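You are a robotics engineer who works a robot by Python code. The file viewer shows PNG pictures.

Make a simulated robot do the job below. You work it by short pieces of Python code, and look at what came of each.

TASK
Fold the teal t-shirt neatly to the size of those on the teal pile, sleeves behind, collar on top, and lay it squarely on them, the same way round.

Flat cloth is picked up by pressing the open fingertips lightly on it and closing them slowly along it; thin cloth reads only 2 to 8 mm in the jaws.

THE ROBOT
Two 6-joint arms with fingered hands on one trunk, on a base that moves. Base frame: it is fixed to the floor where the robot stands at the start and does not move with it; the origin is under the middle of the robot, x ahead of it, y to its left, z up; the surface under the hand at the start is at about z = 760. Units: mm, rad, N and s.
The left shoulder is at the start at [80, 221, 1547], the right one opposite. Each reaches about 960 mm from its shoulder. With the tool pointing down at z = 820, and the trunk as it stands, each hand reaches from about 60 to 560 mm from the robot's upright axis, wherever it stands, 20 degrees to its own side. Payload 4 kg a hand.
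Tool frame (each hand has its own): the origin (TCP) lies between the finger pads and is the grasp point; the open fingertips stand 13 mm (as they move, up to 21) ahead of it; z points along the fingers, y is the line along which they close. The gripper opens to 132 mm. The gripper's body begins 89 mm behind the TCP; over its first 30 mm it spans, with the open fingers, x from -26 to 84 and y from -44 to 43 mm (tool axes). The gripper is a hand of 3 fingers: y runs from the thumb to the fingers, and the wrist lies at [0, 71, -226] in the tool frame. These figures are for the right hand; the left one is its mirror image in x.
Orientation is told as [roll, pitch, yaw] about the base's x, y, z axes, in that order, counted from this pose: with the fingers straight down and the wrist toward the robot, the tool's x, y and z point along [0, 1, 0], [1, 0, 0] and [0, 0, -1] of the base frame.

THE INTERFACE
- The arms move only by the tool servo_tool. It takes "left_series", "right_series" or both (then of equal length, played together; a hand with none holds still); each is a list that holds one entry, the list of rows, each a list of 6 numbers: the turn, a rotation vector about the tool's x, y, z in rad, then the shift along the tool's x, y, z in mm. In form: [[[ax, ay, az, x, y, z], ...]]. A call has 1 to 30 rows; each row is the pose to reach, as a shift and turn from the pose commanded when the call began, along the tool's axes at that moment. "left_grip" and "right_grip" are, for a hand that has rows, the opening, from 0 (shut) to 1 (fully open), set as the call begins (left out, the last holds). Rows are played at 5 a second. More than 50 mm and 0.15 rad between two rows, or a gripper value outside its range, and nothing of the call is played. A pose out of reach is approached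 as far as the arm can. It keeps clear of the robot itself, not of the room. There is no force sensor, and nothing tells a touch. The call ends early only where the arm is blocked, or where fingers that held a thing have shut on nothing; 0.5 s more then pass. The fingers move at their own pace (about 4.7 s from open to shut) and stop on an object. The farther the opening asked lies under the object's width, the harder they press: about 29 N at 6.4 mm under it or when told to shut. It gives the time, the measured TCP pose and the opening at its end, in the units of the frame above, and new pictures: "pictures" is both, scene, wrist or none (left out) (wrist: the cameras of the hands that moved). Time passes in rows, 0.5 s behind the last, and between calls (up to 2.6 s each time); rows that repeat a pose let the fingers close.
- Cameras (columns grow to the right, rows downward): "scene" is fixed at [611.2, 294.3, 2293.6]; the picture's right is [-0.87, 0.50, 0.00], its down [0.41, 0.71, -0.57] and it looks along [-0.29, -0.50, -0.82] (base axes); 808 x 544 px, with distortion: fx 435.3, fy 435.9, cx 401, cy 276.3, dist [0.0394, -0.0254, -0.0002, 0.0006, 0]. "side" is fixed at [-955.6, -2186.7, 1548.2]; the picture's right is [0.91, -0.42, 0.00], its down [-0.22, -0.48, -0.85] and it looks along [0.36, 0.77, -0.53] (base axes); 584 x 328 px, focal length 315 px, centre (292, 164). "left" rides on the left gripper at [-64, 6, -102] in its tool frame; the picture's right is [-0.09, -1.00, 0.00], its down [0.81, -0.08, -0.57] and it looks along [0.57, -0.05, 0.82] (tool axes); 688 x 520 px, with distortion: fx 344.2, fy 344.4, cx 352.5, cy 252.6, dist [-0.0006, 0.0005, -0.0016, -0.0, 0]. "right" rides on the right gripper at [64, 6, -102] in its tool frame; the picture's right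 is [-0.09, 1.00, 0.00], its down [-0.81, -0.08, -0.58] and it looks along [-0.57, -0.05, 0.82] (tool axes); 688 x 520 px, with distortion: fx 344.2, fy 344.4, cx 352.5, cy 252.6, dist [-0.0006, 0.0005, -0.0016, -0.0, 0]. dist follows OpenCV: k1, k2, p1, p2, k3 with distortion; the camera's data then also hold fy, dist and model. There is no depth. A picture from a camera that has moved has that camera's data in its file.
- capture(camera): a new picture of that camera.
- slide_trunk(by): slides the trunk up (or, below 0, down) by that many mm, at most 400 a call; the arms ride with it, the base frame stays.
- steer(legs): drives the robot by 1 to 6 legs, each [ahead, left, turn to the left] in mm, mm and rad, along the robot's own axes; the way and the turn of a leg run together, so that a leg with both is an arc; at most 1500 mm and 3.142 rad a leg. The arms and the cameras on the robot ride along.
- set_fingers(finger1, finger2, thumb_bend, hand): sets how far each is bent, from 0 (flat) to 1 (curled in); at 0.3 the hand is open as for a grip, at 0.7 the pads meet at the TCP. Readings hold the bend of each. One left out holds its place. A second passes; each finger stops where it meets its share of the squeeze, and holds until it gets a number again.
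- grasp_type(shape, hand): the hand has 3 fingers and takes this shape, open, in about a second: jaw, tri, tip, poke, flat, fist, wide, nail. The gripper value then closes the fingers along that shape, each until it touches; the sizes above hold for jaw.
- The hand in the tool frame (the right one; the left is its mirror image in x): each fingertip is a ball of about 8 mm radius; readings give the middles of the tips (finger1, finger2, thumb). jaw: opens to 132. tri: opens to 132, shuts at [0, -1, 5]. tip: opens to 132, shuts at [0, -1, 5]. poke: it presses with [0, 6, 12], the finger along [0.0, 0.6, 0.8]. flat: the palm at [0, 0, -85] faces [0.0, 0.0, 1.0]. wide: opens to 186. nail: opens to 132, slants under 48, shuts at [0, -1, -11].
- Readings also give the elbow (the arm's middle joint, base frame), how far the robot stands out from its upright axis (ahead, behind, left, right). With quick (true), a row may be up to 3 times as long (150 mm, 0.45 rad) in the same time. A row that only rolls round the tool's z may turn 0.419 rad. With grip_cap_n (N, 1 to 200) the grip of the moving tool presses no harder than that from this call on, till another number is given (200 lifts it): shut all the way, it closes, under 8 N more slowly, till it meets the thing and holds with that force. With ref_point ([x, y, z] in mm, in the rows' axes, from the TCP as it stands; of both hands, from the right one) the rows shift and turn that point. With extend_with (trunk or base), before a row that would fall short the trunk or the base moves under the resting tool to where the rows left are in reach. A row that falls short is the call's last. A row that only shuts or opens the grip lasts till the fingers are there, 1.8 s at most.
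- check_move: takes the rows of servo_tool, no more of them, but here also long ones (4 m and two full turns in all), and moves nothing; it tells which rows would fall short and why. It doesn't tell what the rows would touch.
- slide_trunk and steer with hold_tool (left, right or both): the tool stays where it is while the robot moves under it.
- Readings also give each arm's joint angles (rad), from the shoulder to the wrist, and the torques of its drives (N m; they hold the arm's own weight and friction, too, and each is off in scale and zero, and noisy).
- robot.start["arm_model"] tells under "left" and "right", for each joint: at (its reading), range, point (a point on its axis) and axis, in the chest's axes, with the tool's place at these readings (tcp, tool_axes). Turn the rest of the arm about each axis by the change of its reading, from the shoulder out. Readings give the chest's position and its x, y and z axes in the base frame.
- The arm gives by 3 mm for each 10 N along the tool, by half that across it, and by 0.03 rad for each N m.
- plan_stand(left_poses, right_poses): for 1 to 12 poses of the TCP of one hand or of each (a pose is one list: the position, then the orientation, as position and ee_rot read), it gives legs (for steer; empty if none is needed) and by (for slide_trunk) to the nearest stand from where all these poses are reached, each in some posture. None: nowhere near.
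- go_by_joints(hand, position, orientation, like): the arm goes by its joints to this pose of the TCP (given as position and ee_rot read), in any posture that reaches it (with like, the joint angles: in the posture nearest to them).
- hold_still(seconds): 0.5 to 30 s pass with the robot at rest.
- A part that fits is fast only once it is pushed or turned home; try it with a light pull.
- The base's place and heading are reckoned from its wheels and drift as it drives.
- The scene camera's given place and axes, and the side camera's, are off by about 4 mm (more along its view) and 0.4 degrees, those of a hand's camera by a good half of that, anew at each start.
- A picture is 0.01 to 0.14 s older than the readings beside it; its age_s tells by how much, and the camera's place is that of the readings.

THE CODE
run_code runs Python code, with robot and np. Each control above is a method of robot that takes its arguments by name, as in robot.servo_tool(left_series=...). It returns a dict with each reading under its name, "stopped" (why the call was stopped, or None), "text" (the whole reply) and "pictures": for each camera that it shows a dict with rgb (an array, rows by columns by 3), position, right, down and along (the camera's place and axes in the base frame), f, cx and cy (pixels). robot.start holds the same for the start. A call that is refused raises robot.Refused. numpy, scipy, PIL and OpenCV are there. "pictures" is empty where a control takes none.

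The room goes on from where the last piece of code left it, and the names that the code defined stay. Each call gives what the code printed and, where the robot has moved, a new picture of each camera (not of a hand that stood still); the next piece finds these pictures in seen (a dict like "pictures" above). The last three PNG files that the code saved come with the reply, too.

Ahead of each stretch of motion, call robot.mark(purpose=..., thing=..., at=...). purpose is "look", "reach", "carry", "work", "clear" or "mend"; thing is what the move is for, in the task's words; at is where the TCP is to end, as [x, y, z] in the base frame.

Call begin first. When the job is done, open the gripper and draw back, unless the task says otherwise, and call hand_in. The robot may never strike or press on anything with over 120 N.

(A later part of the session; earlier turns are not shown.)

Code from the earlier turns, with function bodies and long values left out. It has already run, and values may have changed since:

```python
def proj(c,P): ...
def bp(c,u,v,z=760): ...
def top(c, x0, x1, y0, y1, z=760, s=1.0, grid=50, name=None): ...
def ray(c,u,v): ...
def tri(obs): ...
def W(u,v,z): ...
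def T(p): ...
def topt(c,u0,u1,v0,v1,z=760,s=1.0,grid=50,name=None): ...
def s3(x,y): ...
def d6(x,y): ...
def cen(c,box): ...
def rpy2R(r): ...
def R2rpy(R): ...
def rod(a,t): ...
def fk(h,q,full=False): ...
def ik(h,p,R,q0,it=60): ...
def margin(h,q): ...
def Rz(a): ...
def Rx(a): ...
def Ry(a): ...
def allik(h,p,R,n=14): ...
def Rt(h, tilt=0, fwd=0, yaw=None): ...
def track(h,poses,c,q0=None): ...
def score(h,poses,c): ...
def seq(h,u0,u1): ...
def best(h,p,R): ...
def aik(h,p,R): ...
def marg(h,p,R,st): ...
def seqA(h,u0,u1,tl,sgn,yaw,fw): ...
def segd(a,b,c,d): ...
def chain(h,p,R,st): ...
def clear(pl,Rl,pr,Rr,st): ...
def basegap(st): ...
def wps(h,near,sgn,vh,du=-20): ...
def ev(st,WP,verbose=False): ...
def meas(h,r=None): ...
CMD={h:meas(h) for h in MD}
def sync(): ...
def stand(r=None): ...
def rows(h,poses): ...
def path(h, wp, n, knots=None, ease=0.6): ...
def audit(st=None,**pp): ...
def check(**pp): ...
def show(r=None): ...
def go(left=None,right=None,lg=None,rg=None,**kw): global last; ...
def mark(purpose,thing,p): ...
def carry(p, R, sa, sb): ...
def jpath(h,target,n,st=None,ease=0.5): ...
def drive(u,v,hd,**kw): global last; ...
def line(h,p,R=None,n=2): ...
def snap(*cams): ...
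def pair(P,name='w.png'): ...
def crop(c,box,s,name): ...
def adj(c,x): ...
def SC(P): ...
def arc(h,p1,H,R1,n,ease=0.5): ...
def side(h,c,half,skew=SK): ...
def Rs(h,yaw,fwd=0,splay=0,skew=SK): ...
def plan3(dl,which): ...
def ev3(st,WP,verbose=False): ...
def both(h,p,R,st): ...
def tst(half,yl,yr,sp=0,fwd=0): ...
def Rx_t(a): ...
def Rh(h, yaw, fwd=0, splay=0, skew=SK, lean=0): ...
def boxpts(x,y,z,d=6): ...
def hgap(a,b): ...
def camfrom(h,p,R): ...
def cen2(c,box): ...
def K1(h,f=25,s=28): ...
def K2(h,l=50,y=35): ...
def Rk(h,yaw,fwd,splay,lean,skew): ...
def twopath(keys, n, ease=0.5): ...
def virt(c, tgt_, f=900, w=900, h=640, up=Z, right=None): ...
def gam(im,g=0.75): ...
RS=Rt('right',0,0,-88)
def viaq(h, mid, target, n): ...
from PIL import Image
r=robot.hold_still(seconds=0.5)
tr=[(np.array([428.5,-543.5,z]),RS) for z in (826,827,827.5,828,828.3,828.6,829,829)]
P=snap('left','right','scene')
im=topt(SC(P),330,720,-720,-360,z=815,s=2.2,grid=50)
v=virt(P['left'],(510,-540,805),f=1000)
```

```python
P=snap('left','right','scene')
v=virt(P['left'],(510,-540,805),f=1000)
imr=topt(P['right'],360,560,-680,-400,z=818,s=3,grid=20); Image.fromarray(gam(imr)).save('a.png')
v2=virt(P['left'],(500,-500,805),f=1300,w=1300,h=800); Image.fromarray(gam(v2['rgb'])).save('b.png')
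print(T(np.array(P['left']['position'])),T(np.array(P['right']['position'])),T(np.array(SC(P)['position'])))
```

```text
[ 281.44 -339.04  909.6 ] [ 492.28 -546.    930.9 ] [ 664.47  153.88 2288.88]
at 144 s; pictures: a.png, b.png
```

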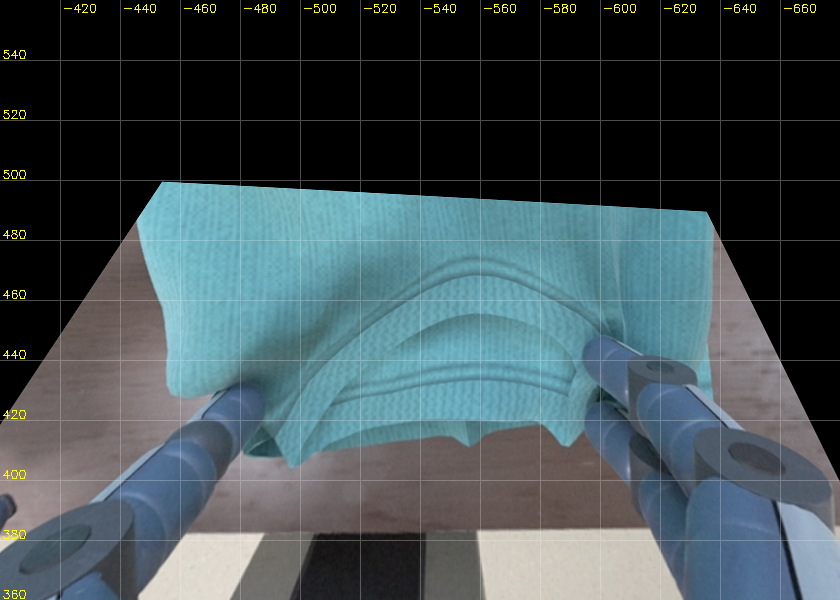

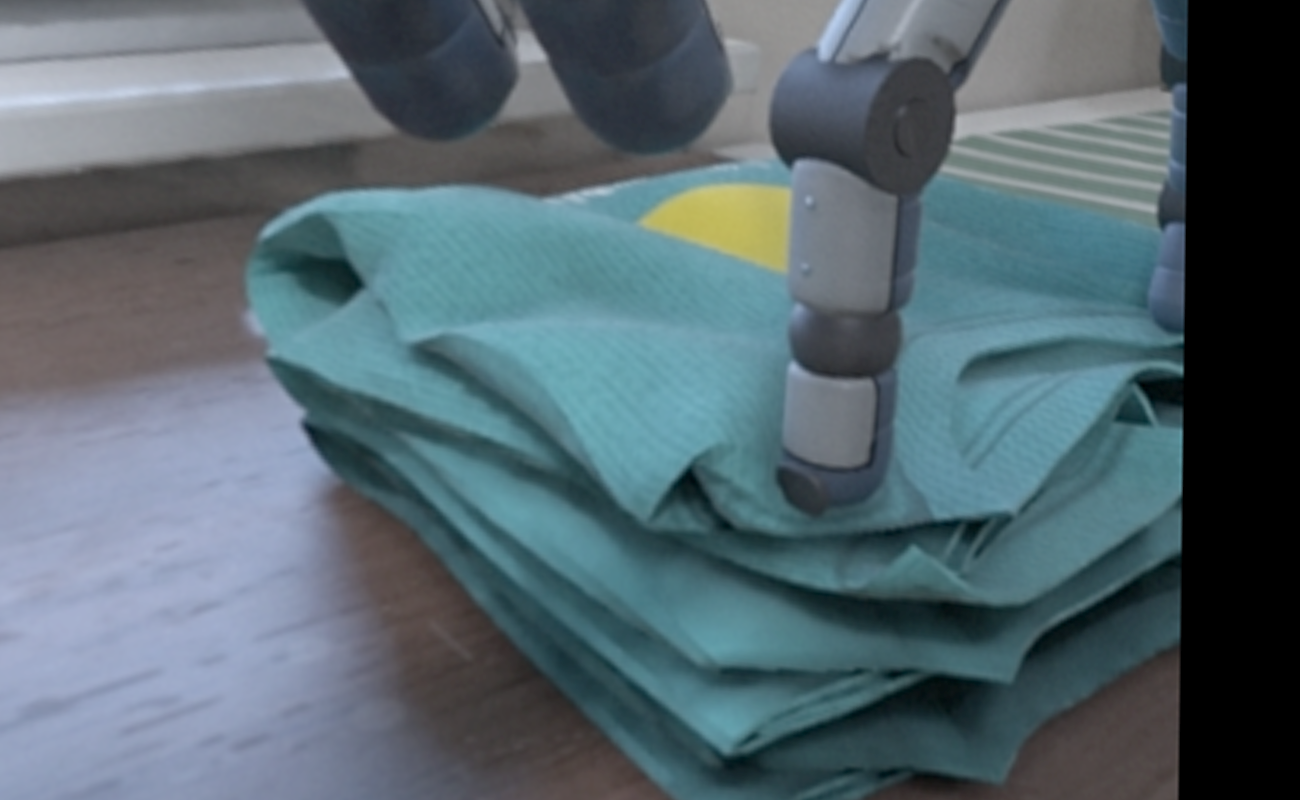

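```python
def onv(c,x,y,vv):
    o=T(np.array(c['position']));d=T(ray(c,x,y));return o+d*(vv-o[1])/d[1]
for nm,(x,y) in dict(looptop=(325,212),loopfar=(247,270),lowerfar=(270,357),kink=(410,343),ridge=(460,186),sh=(648,522),pilecorner=(717,670),pilefar=(305,418),low2=(540,470)).items():
    print(nm,[onv(v2,x,y,vv).round(0).tolist() for vv in (-445,-452,-460,-480)])
print('tip',T(tri([(v2,1015,515),(P['right'],247,274)])[0]),tri([(v2,1015,515),(P['right'],247,274)])[1])
print('sh',T(tri([(v2,648,522),(P['right'],122,226)])[0]),tri([(v2,648,522),(P['right'],122,226)])[1])
```

```text
looptop [[542.0, -445.0, 847.0], [559.0, -452.0, 843.0], [579.0, -460.0, 839.0], [628.0, -480.0, 827.0]]
loopfar [[596.0, -445.0, 823.0], [617.0, -452.0, 817.0], [640.0, -460.0, 811.0], [700.0, -480.0, 794.0]]
lowerfar [[586.0, -445.0, 802.0], [606.0, -452.0, 795.0], [629.0, -460.0, 787.0], [687.0, -480.0, 767.0]]
kink [[505.0, -445.0, 828.0], [520.0, -452.0, 823.0], [537.0, -460.0, 816.0], [579.0, -480.0, 801.0]]
ridge [[481.0, -445.0, 863.0], [494.0, -452.0, 860.0], [509.0, -460.0, 857.0], [547.0, -480.0, 848.0]]
sh [[426.0, -445.0, 821.0], [435.0, -452.0, 815.0], [446.0, -460.0, 808.0], [474.0, -480.0, 791.0]]
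pilecorner [[409.0, -445.0, 803.0], [417.0, -452.0, 796.0], [427.0, -460.0, 788.0], [451.0, -480.0, 768.0]]
pilefar [[566.0, -445.0, 792.0], [585.0, -452.0, 785.0], [606.0, -460.0, 776.0], [660.0, -480.0, 754.0]]
low2 [[457.0, -445.0, 818.0], [469.0, -452.0, 812.0], [482.0, -460.0, 805.0], [515.0, -480.0, 788.0]]
tip [ 401.07 -497.9   815.73] [2.373144386564629, 2.3731443865645487]
sh [ 430.82 -451.75  815.88] [2.570027045834225, 2.570027045834169]
at 144 s; pictures: none, as the robot has not moved
```

```python
tr=path('right',[((429,-543.5,852),RS),((450,-543,880),RS),((540,-541,890),RS),((582,-539,880),RS)],9,knots=[0,.25,.45,.8,1])
audit(right=tr); check(right=tr+[(np.array([582,-539,825.]),RS)])
print(min(hgap(CMD['left'],x) for x in tr))
```

```text
right n 9 max step 41.5 mm 0.000 rad margins [0.69 0.68 0.65 0.6  0.63 0.59 0.56 0.56 0.57]
every row is in reach
right fingertips at the last pose, as now bent (base frame): [[710.0, -460.0, 820.0], [687.0, -466.0, 819.0], [668.0, -342.0, 820.0]]
81.05042905665992
at 144 s; pictures: scene, side
```

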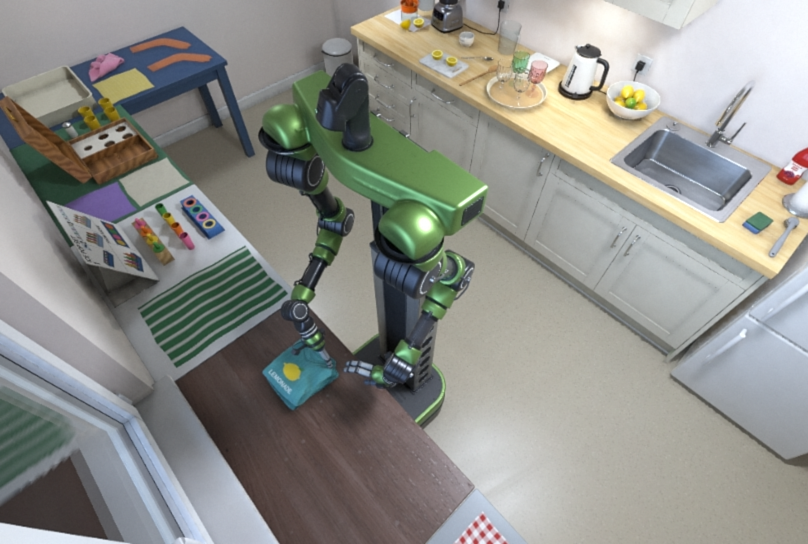

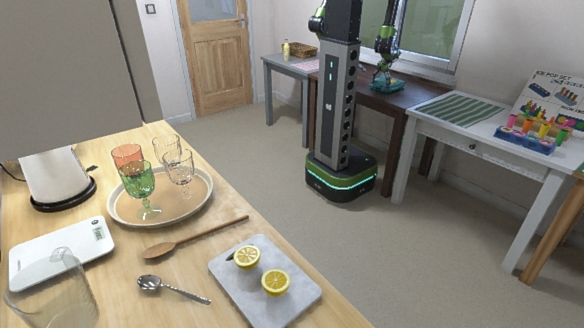

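```python
mark('reach','fold of the teal t-shirt',(582,-539,880))
go(right=tr,rg=124,pictures='wrist')
P=snap('left','right','scene')
im=topt(SC(P),330,720,-720,-360,z=815,s=2.2,grid=50); Image.fromarray(gam(im)).save('a.png')
v2=virt(P['left'],(500,-520,805),f=1200,w=1300,h=800); Image.fromarray(gam(v2['rgb'])).save('b.png')
imr=topt(P['right'],360,660,-680,-400,z=822,s=3,grid=20); Image.fromarray(gam(imr)).save('c.png')
```

```text
left at [ 377.63 -379.46  848.1 ] err [ 0.53  0.09 -0.2 ] rot err [-0.001, 0.001, -0.002] w 100.1 tips [[-12.4, 57.3, 4.9], [12.2, 57.6, 5.0], [0.0, -59.3, 4.1]]
right at [ 581.92 -539.55  879.8 ] err [-0.08 -0.55 -0.2 ] rot err [-0.004, 0.002, 0.003] w 125.3 tips [[11.6, 69.8, 4.8], [-11.9, 69.5, 6.3], [0.5, -71.6, 4.9]]
stopped None clock 145.9 stand [ 181.81 -472.99 1514.7    -0.42]
at 146 s; pictures: scene, right, side, a.png, b.png, c.png
```

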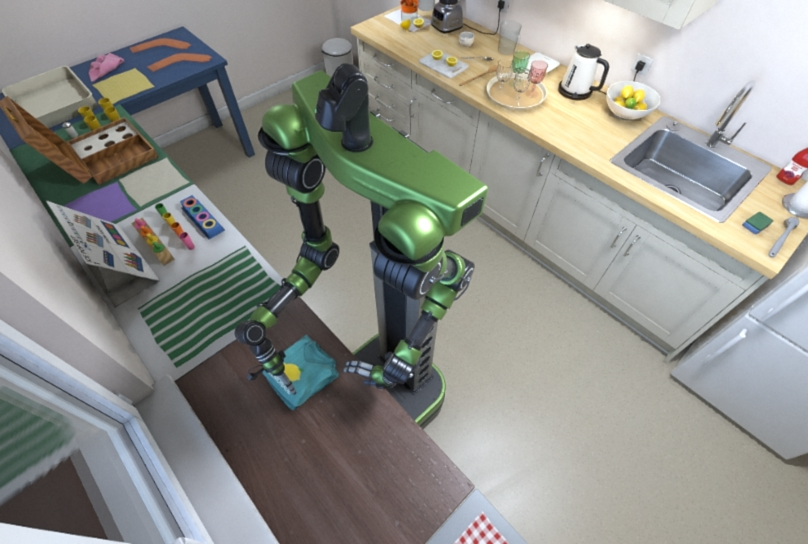

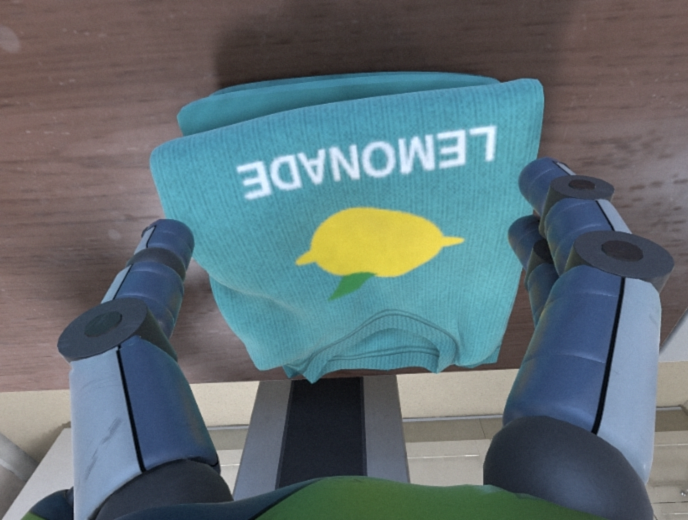

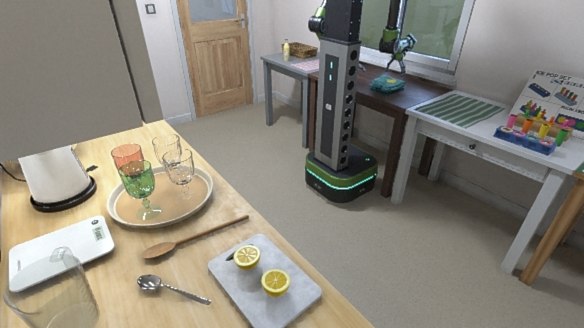

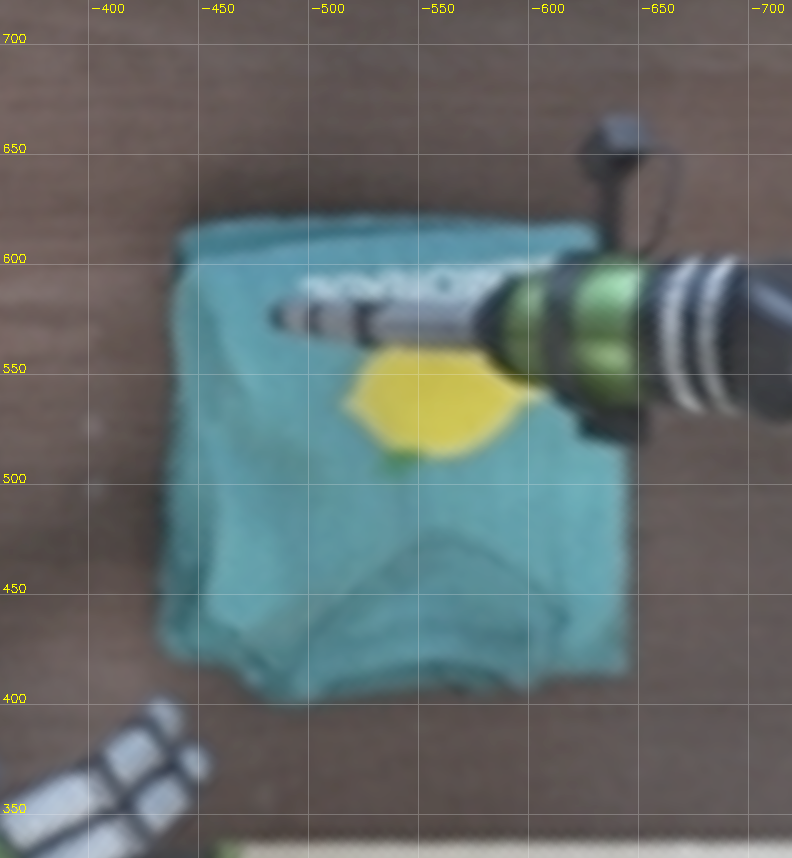

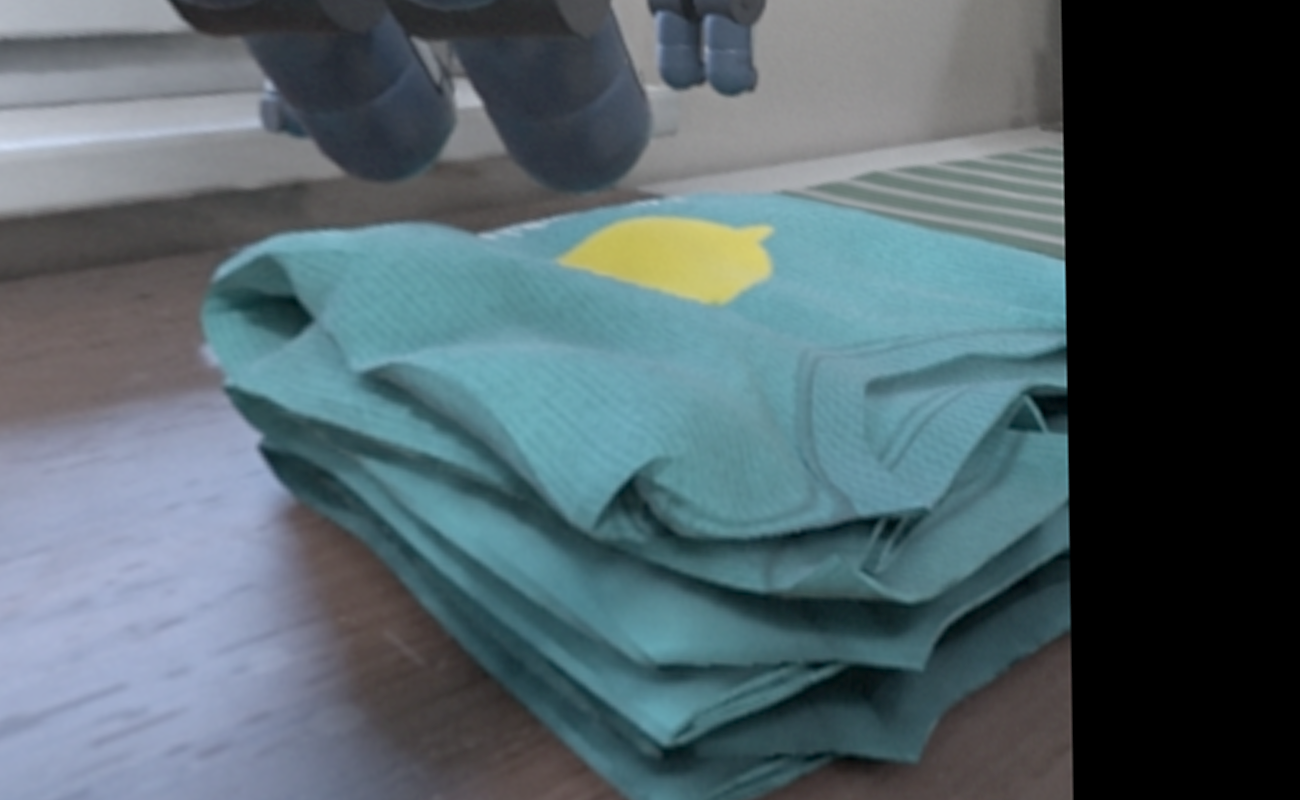

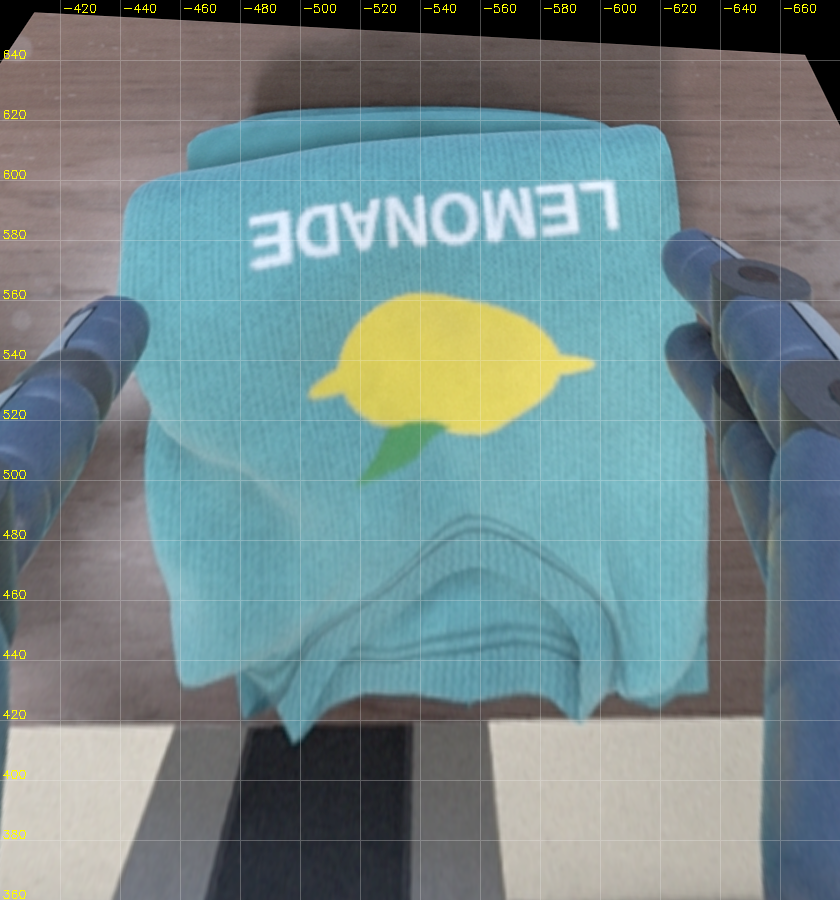

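```python
def t2(a,b):
    p,e=tri([(v2,*a),(P['right'],*b)]);return T(p).round(0),round(e[0],1)
print('lemonR',t2((772,229),(463,240)))
print('collar apex',t2((805,355),(392,309)))
print('tipL',t2((925,508),(313,383)))
print('sh',t2((595,530),(258,369)))
print('kink',t2((360,375),(208,275)))
vr=virt(P['right'],(540,-480,825),f=900,w=1000,h=900,right=W(0,-1,0)); Image.fromarray(gam(vr['rgb'])).save('a.png')
# epipolar intersections of left-view silhouette points with the right view's left outline
for nm,(x,y) in dict(looptop=(270,252),loopfar=(203,315),loopfar2=(215,280),lowerfar=(226,386),kink=(360,375),mid=(325,315),ridge=(420,224),pl=(655,458)).items():
    s=[]
    for vv in (-445,-455,-465,-475,-490):
        p=onv(v2,x,y,vv);s.append((p.round(0).tolist(),proj(vr,W(*p)).round(0).tolist()))
    print(nm,s)
```

```text
lemonR (array([ 540., -598.,  829.]), 3.6)
collar apex (array([ 482., -559.,  814.]), 1.6)
tipL (array([ 401., -499.,  816.]), 2.5)
sh (array([ 430., -455.,  818.]), 4.4)
kink (array([ 521., -451.,  821.]), 1.5)
looptop [([547.0, -445.0, 846.0], [311.0, 478.0]), ([572.0, -455.0, 840.0], [333.0, 358.0]), ([597.0, -465.0, 834.0], [357.0, 222.0]), ([622.0, -475.0, 828.0], [386.0, 65.0]), ([659.0, -490.0, 819.0], [437.0, -221.0])]
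loopfar [([598.0, -445.0, 819.0], [295.0, 199.0]), ([628.0, -455.0, 811.0], [314.0, 26.0]), ([657.0, -465.0, 802.0], [337.0, -173.0]), ([687.0, -475.0, 794.0], [364.0, -405.0]), ([732.0, -490.0, 781.0], [413.0, -836.0])]
loopfar2 [([585.0, -445.0, 831.0], [287.0, 281.0]), ([614.0, -455.0, 824.0], [305.0, 119.0]), ([642.0, -465.0, 817.0], [327.0, -68.0]), ([671.0, -475.0, 809.0], [352.0, -288.0]), ([714.0, -490.0, 798.0], [400.0, -701.0])]
lowerfar [([587.0, -445.0, 802.0], [342.0, 219.0]), ([616.0, -455.0, 792.0], [367.0, 68.0]), ([645.0, -465.0, 782.0], [395.0, -100.0]), ([674.0, -475.0, 771.0], [426.0, -288.0]), ([717.0, -490.0, 756.0], [480.0, -617.0])]
kink [([506.0, -445.0, 827.0], [390.0, 567.0]), ([527.0, -455.0, 819.0], [418.0, 481.0]), ([548.0, -465.0, 811.0], [448.0, 389.0]), ([569.0, -475.0, 803.0], [481.0, 289.0]), ([601.0, -490.0, 792.0], [536.0, 124.0])]
mid [([520.0, -445.0, 837.0], [360.0, 547.0]), ([543.0, -455.0, 830.0], [386.0, 452.0]), ([565.0, -465.0, 823.0], [415.0, 347.0]), ([588.0, -475.0, 816.0], [447.0, 230.0]), ([621.0, -490.0, 806.0], [502.0, 31.0])]
ridge [([475.0, -445.0, 864.0], [365.0, 767.0]), ([494.0, -455.0, 860.0], [391.0, 705.0]), ([512.0, -465.0, 855.0], [421.0, 636.0]), ([530.0, -475.0, 851.0], [453.0, 560.0]), ([557.0, -490.0, 845.0], [508.0, 432.0])]
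pl [([409.0, -445.0, 839.0], [452.0, 842.0]), ([420.0, -455.0, 833.0], [483.0, 802.0]), ([432.0, -465.0, 826.0], [514.0, 761.0]), ([444.0, -475.0, 820.0], [547.0, 718.0]), ([462.0, -490.0, 810.0], [597.0, 652.0])]
at 146 s; pictures: a.png
```

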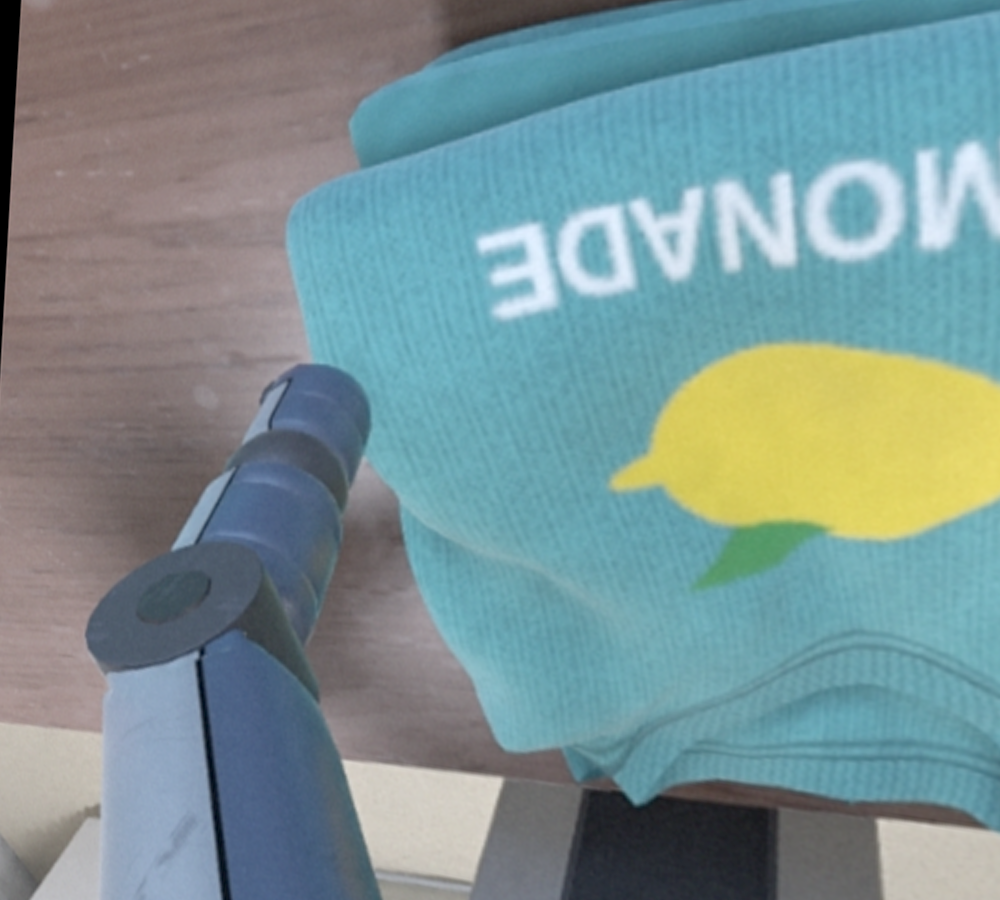

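```python
mark('work','fold of the teal t-shirt: press it flat',(574,-541,831))
tr=path('right',[((575,-541,860),RS),((574,-541,831),RS)],6,knots=[0,.35,1])
audit(right=tr)
go(right=tr,pictures='wrist')
P=snap('left','right','scene')
v2=virt(P['left'],(500,-520,805),f=1200,w=1300,h=800); Image.fromarray(gam(v2['rgb'])).save('b.png')
im=topt(SC(P),330,720,-720,-360,z=815,s=2.2,grid=50); Image.fromarray(gam(im)).save('a.png')
```

```text
right n 6 max step 11.0 mm 0.000 rad margins [0.58 0.6  0.63 0.65 0.67 0.68]
left at [ 377.53 -379.44  848.2 ] err [ 0.43  0.11 -0.1 ] rot err [0.0, 0.0, 0.0] w 100.1 tips [[-12.4, 57.3, 4.9], [12.2, 57.6, 5.0], [0.0, -59.3, 4.1]]
right at [ 574.07 -541.73  831.1 ] err [ 0.07 -0.73  0.1 ] rot err [-0.004, -0.0, 0.003] w 124.9 tips [[11.6, 69.8, 4.8], [-11.9, 69.5, 6.3], [0.2, -70.7, 4.5]]
stopped None clock 147.7 stand [ 181.62 -472.95 1514.7    -0.42]
at 148 s; pictures: scene, right, side, b.png, a.png
```

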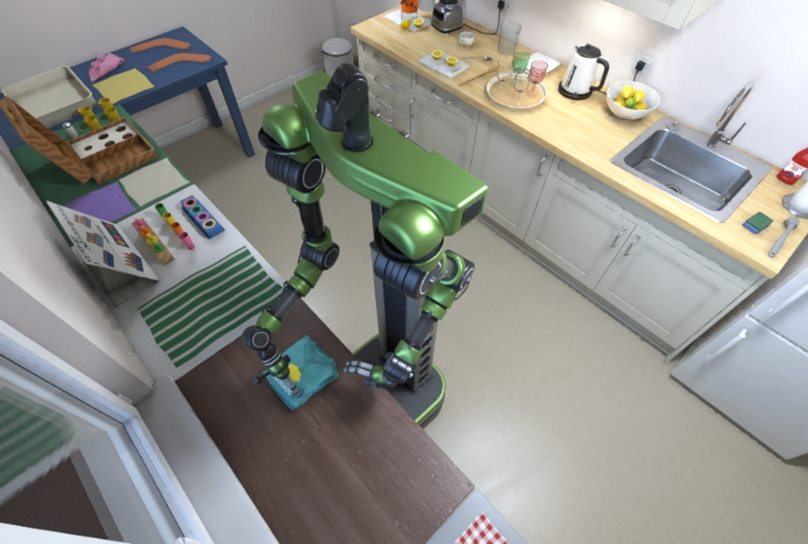

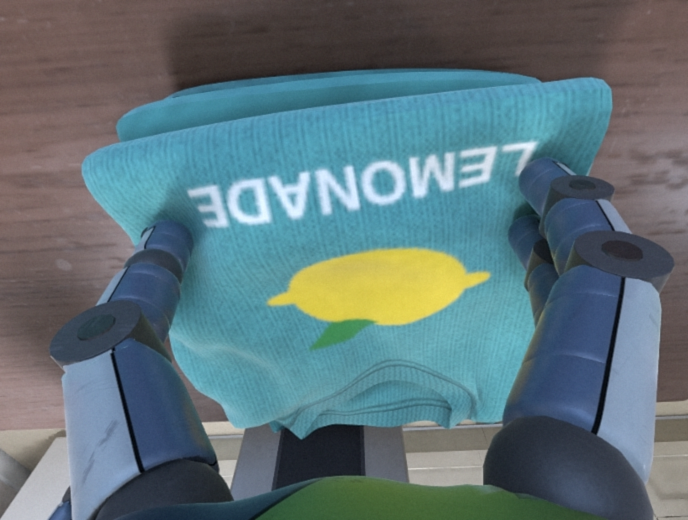

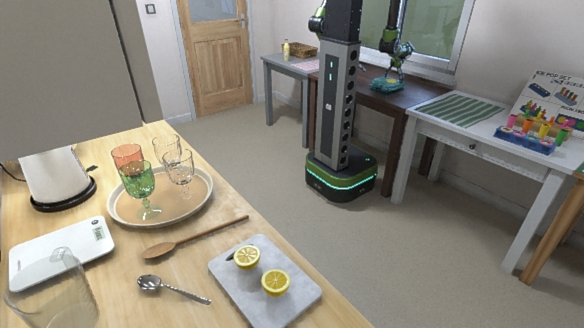

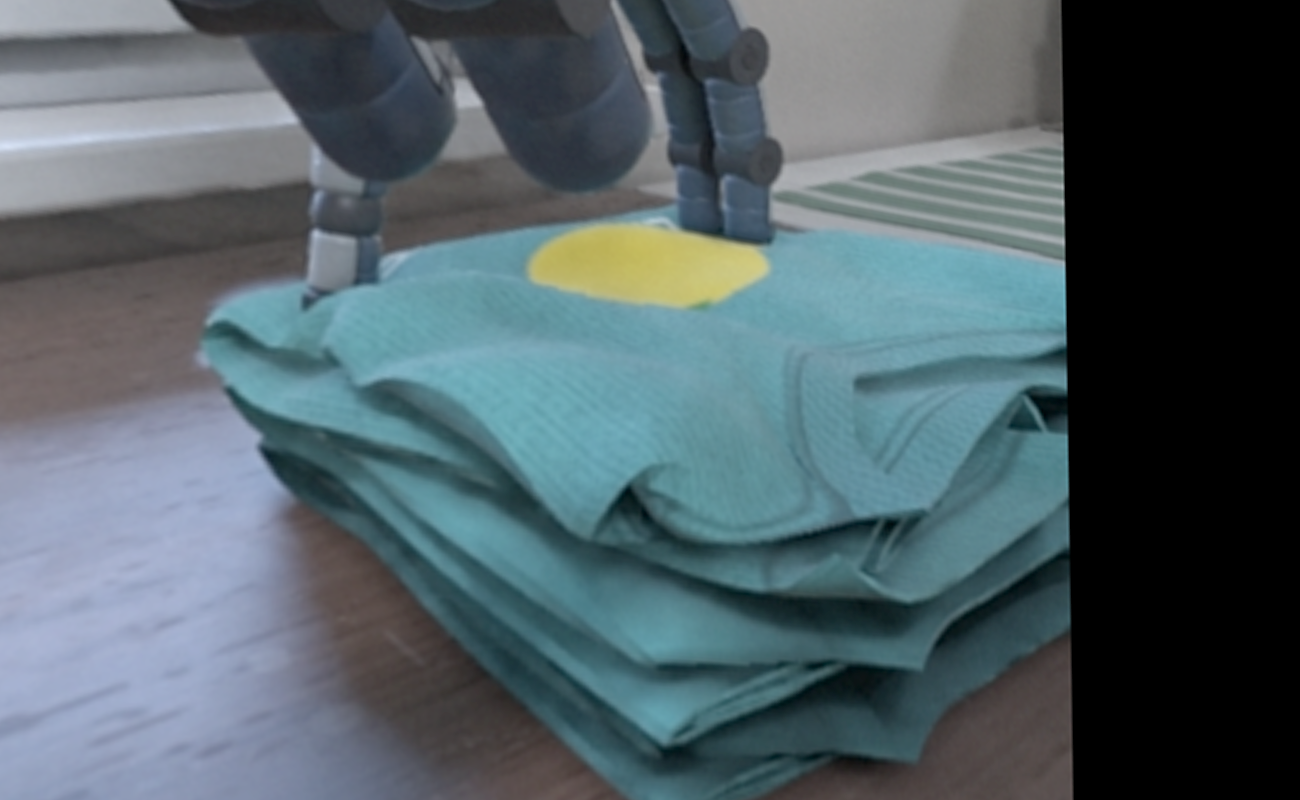

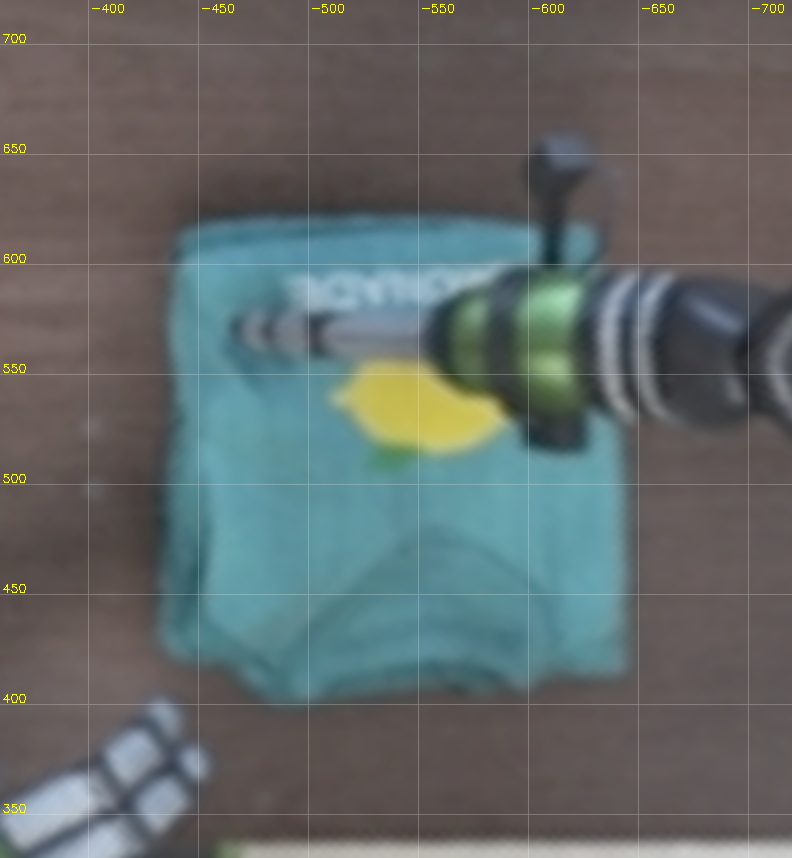

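```python
R2=Rt('right',0,0,-92.5)
mark('work','fold of the teal t-shirt: smooth it to the edge of the pile',(581.5,-541,828))
tr=path('right',[((581.5,-541,828),R2)],5)
audit(right=tr)
go(right=tr,pictures='wrist')
P=snap('left','right','scene')
v2=virt(P['left'],(500,-520,805),f=1200,w=1300,h=800); Image.fromarray(gam(v2['rgb'])).save('b.png')
im=topt(SC(P),330,720,-720,-360,z=815,s=2.2,grid=50); Image.fromarray(gam(im)).save('a.png')
imr=topt(P['right'],360,660,-680,-400,z=818,s=3,grid=20); Image.fromarray(gam(imr)).save('c.png')
```

```text
right n 5 max step 2.1 mm 0.021 rad margins [0.69 0.7  0.71 0.73 0.73]
left at [ 377.53 -379.44  848.2 ] err [ 0.43  0.11 -0.1 ] rot err [0.0, 0.0, 0.0] w 100.1 tips [[-12.4, 57.3, 4.9], [12.2, 57.6, 5.0], [0.0, -59.3, 4.1]]
right at [ 581.63 -541.33  828.  ] err [ 0.13 -0.33  0.  ] rot err [-0.002, -0.002, -0.0] w 125.3 tips [[11.6, 69.8, 4.8], [-11.9, 69.5, 6.3], [0.2, -70.7, 4.5]]
stopped None clock 149.4 stand [ 181.52 -472.92 1514.7    -0.42]
at 150 s; pictures: scene, right, side, b.png, a.png, c.png
```

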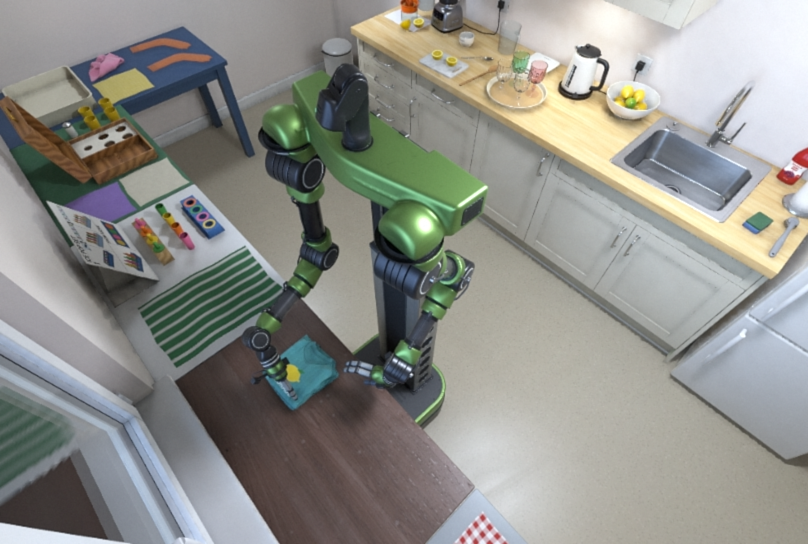

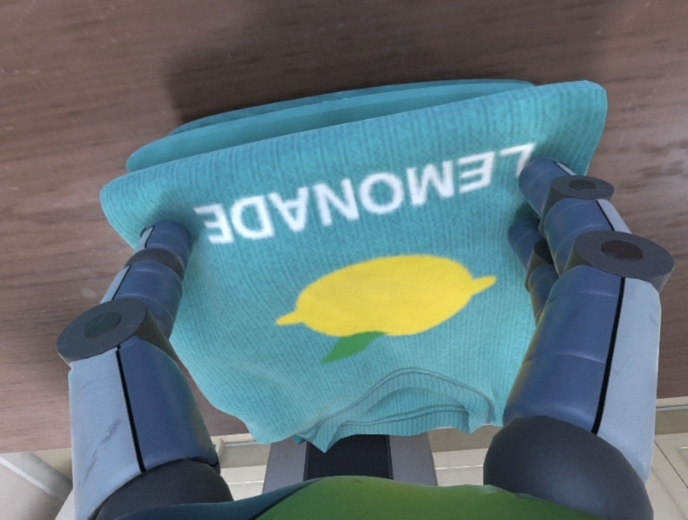

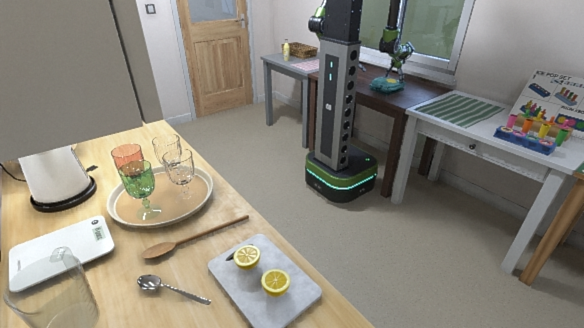

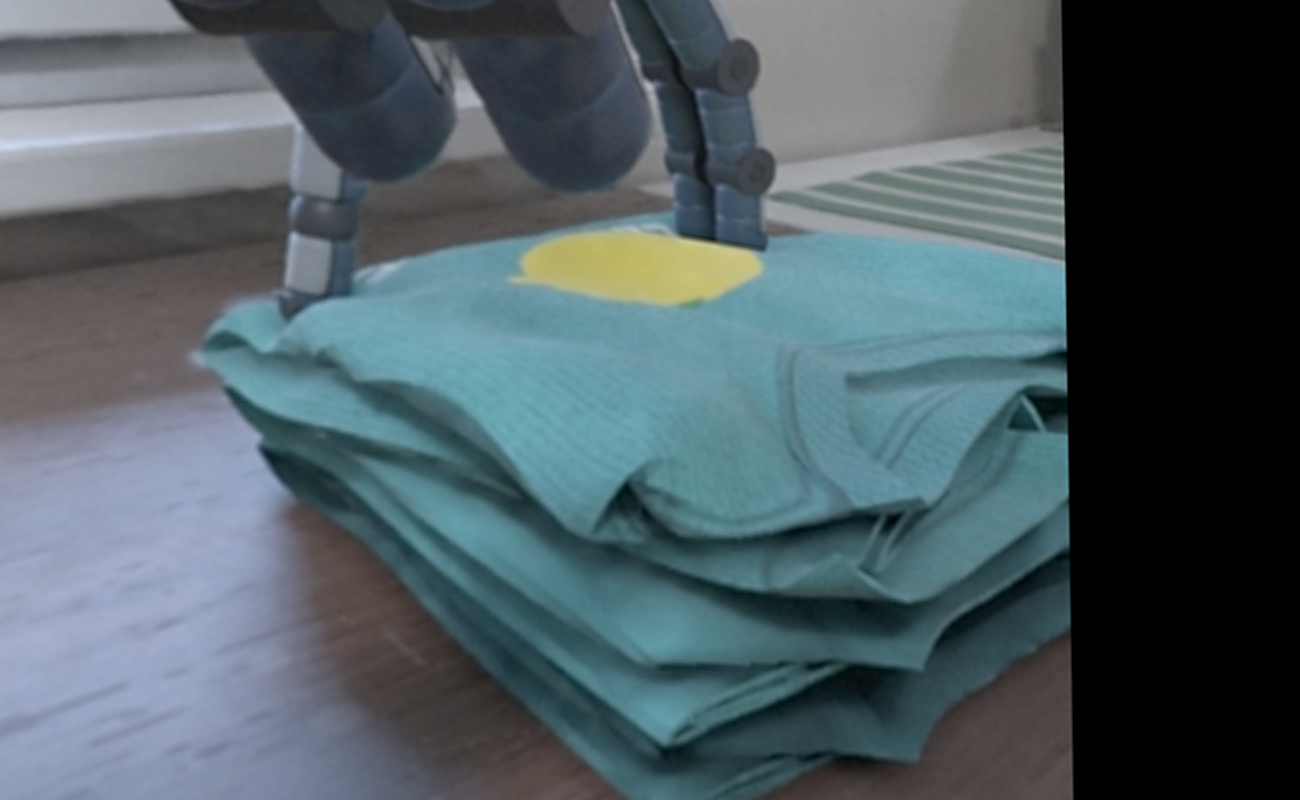

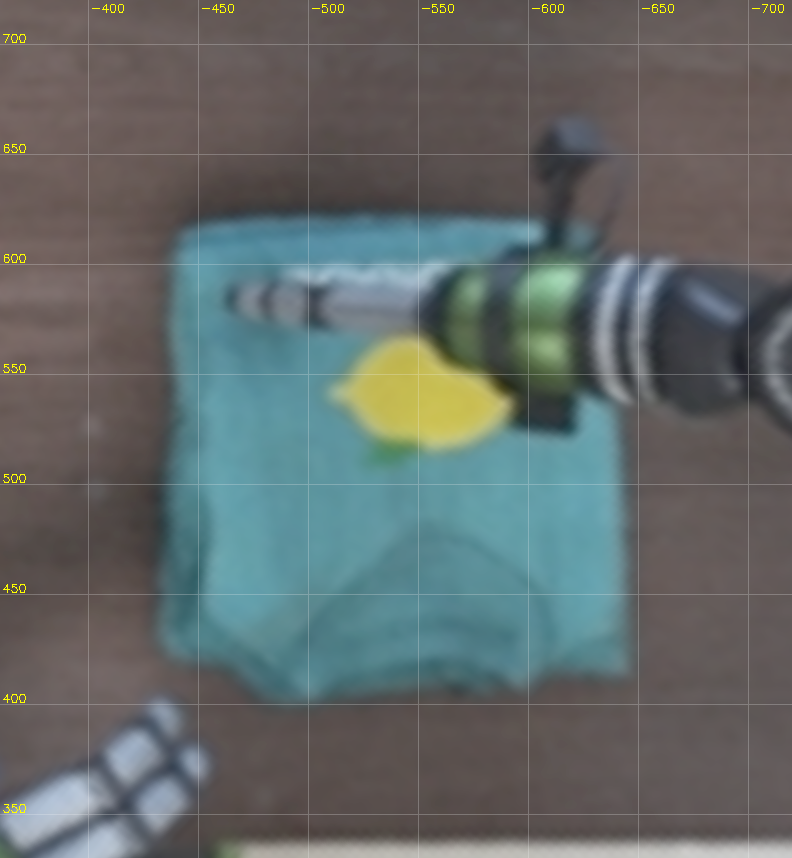

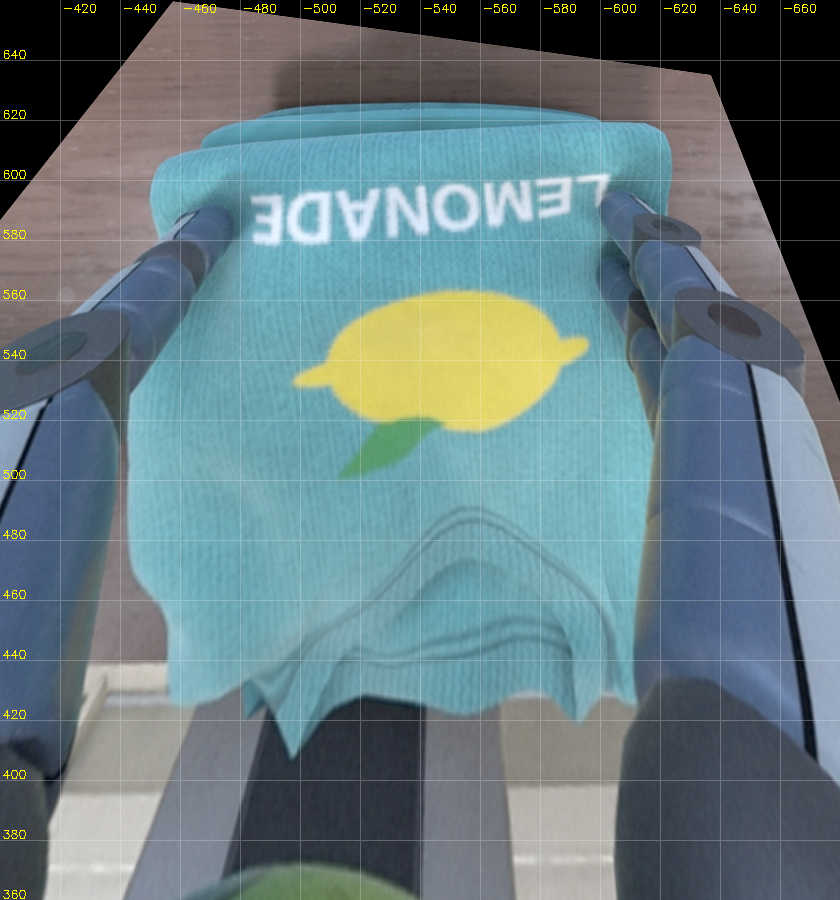

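```python
mark('clear','teal t-shirt',(575,-541,895))
tr=path('right',[((581.5,-541,860),R2),((575,-541,895),R2)],6,knots=[0,.6,1])
audit(right=tr)
go(right=tr,pictures='wrist')
P=snap('left','right','scene')
v2=virt(P['left'],(500,-520,805),f=1200,w=1300,h=800); Image.fromarray(gam(v2['rgb'])).save('b.png')
im=topt(SC(P),330,720,-720,-360,z=815,s=2.2,grid=50); Image.fromarray(gam(im)).save('a.png')
imr=topt(P['right'],360,660,-680,-400,z=822,s=3,grid=20); Image.fromarray(gam(imr)).save('c.png')
```

```text
right n 6 max step 16.1 mm 0.000 rad margins [0.72 0.71 0.68 0.64 0.61 0.58]
left at [ 377.51 -379.53  848.2 ] err [ 0.41  0.01 -0.1 ] rot err [0.0, 0.0, 0.0] w 100.1 tips [[-12.4, 57.3, 4.9], [12.2, 57.6, 5.0], [0.0, -59.3, 4.1]]
right at [ 575.33 -541.59  894.3 ] err [ 0.33 -0.59 -0.7 ] rot err [-0.0, -0.003, -0.0] w 125.6 tips [[11.6, 69.8, 4.8], [-11.9, 69.5, 6.3], [-0.7, -72.0, 3.4]]
stopped None clock 151.3 stand [ 181.5  -473.02 1514.7    -0.42]
at 151 s; pictures: scene, right, side, b.png, a.png, c.png
```

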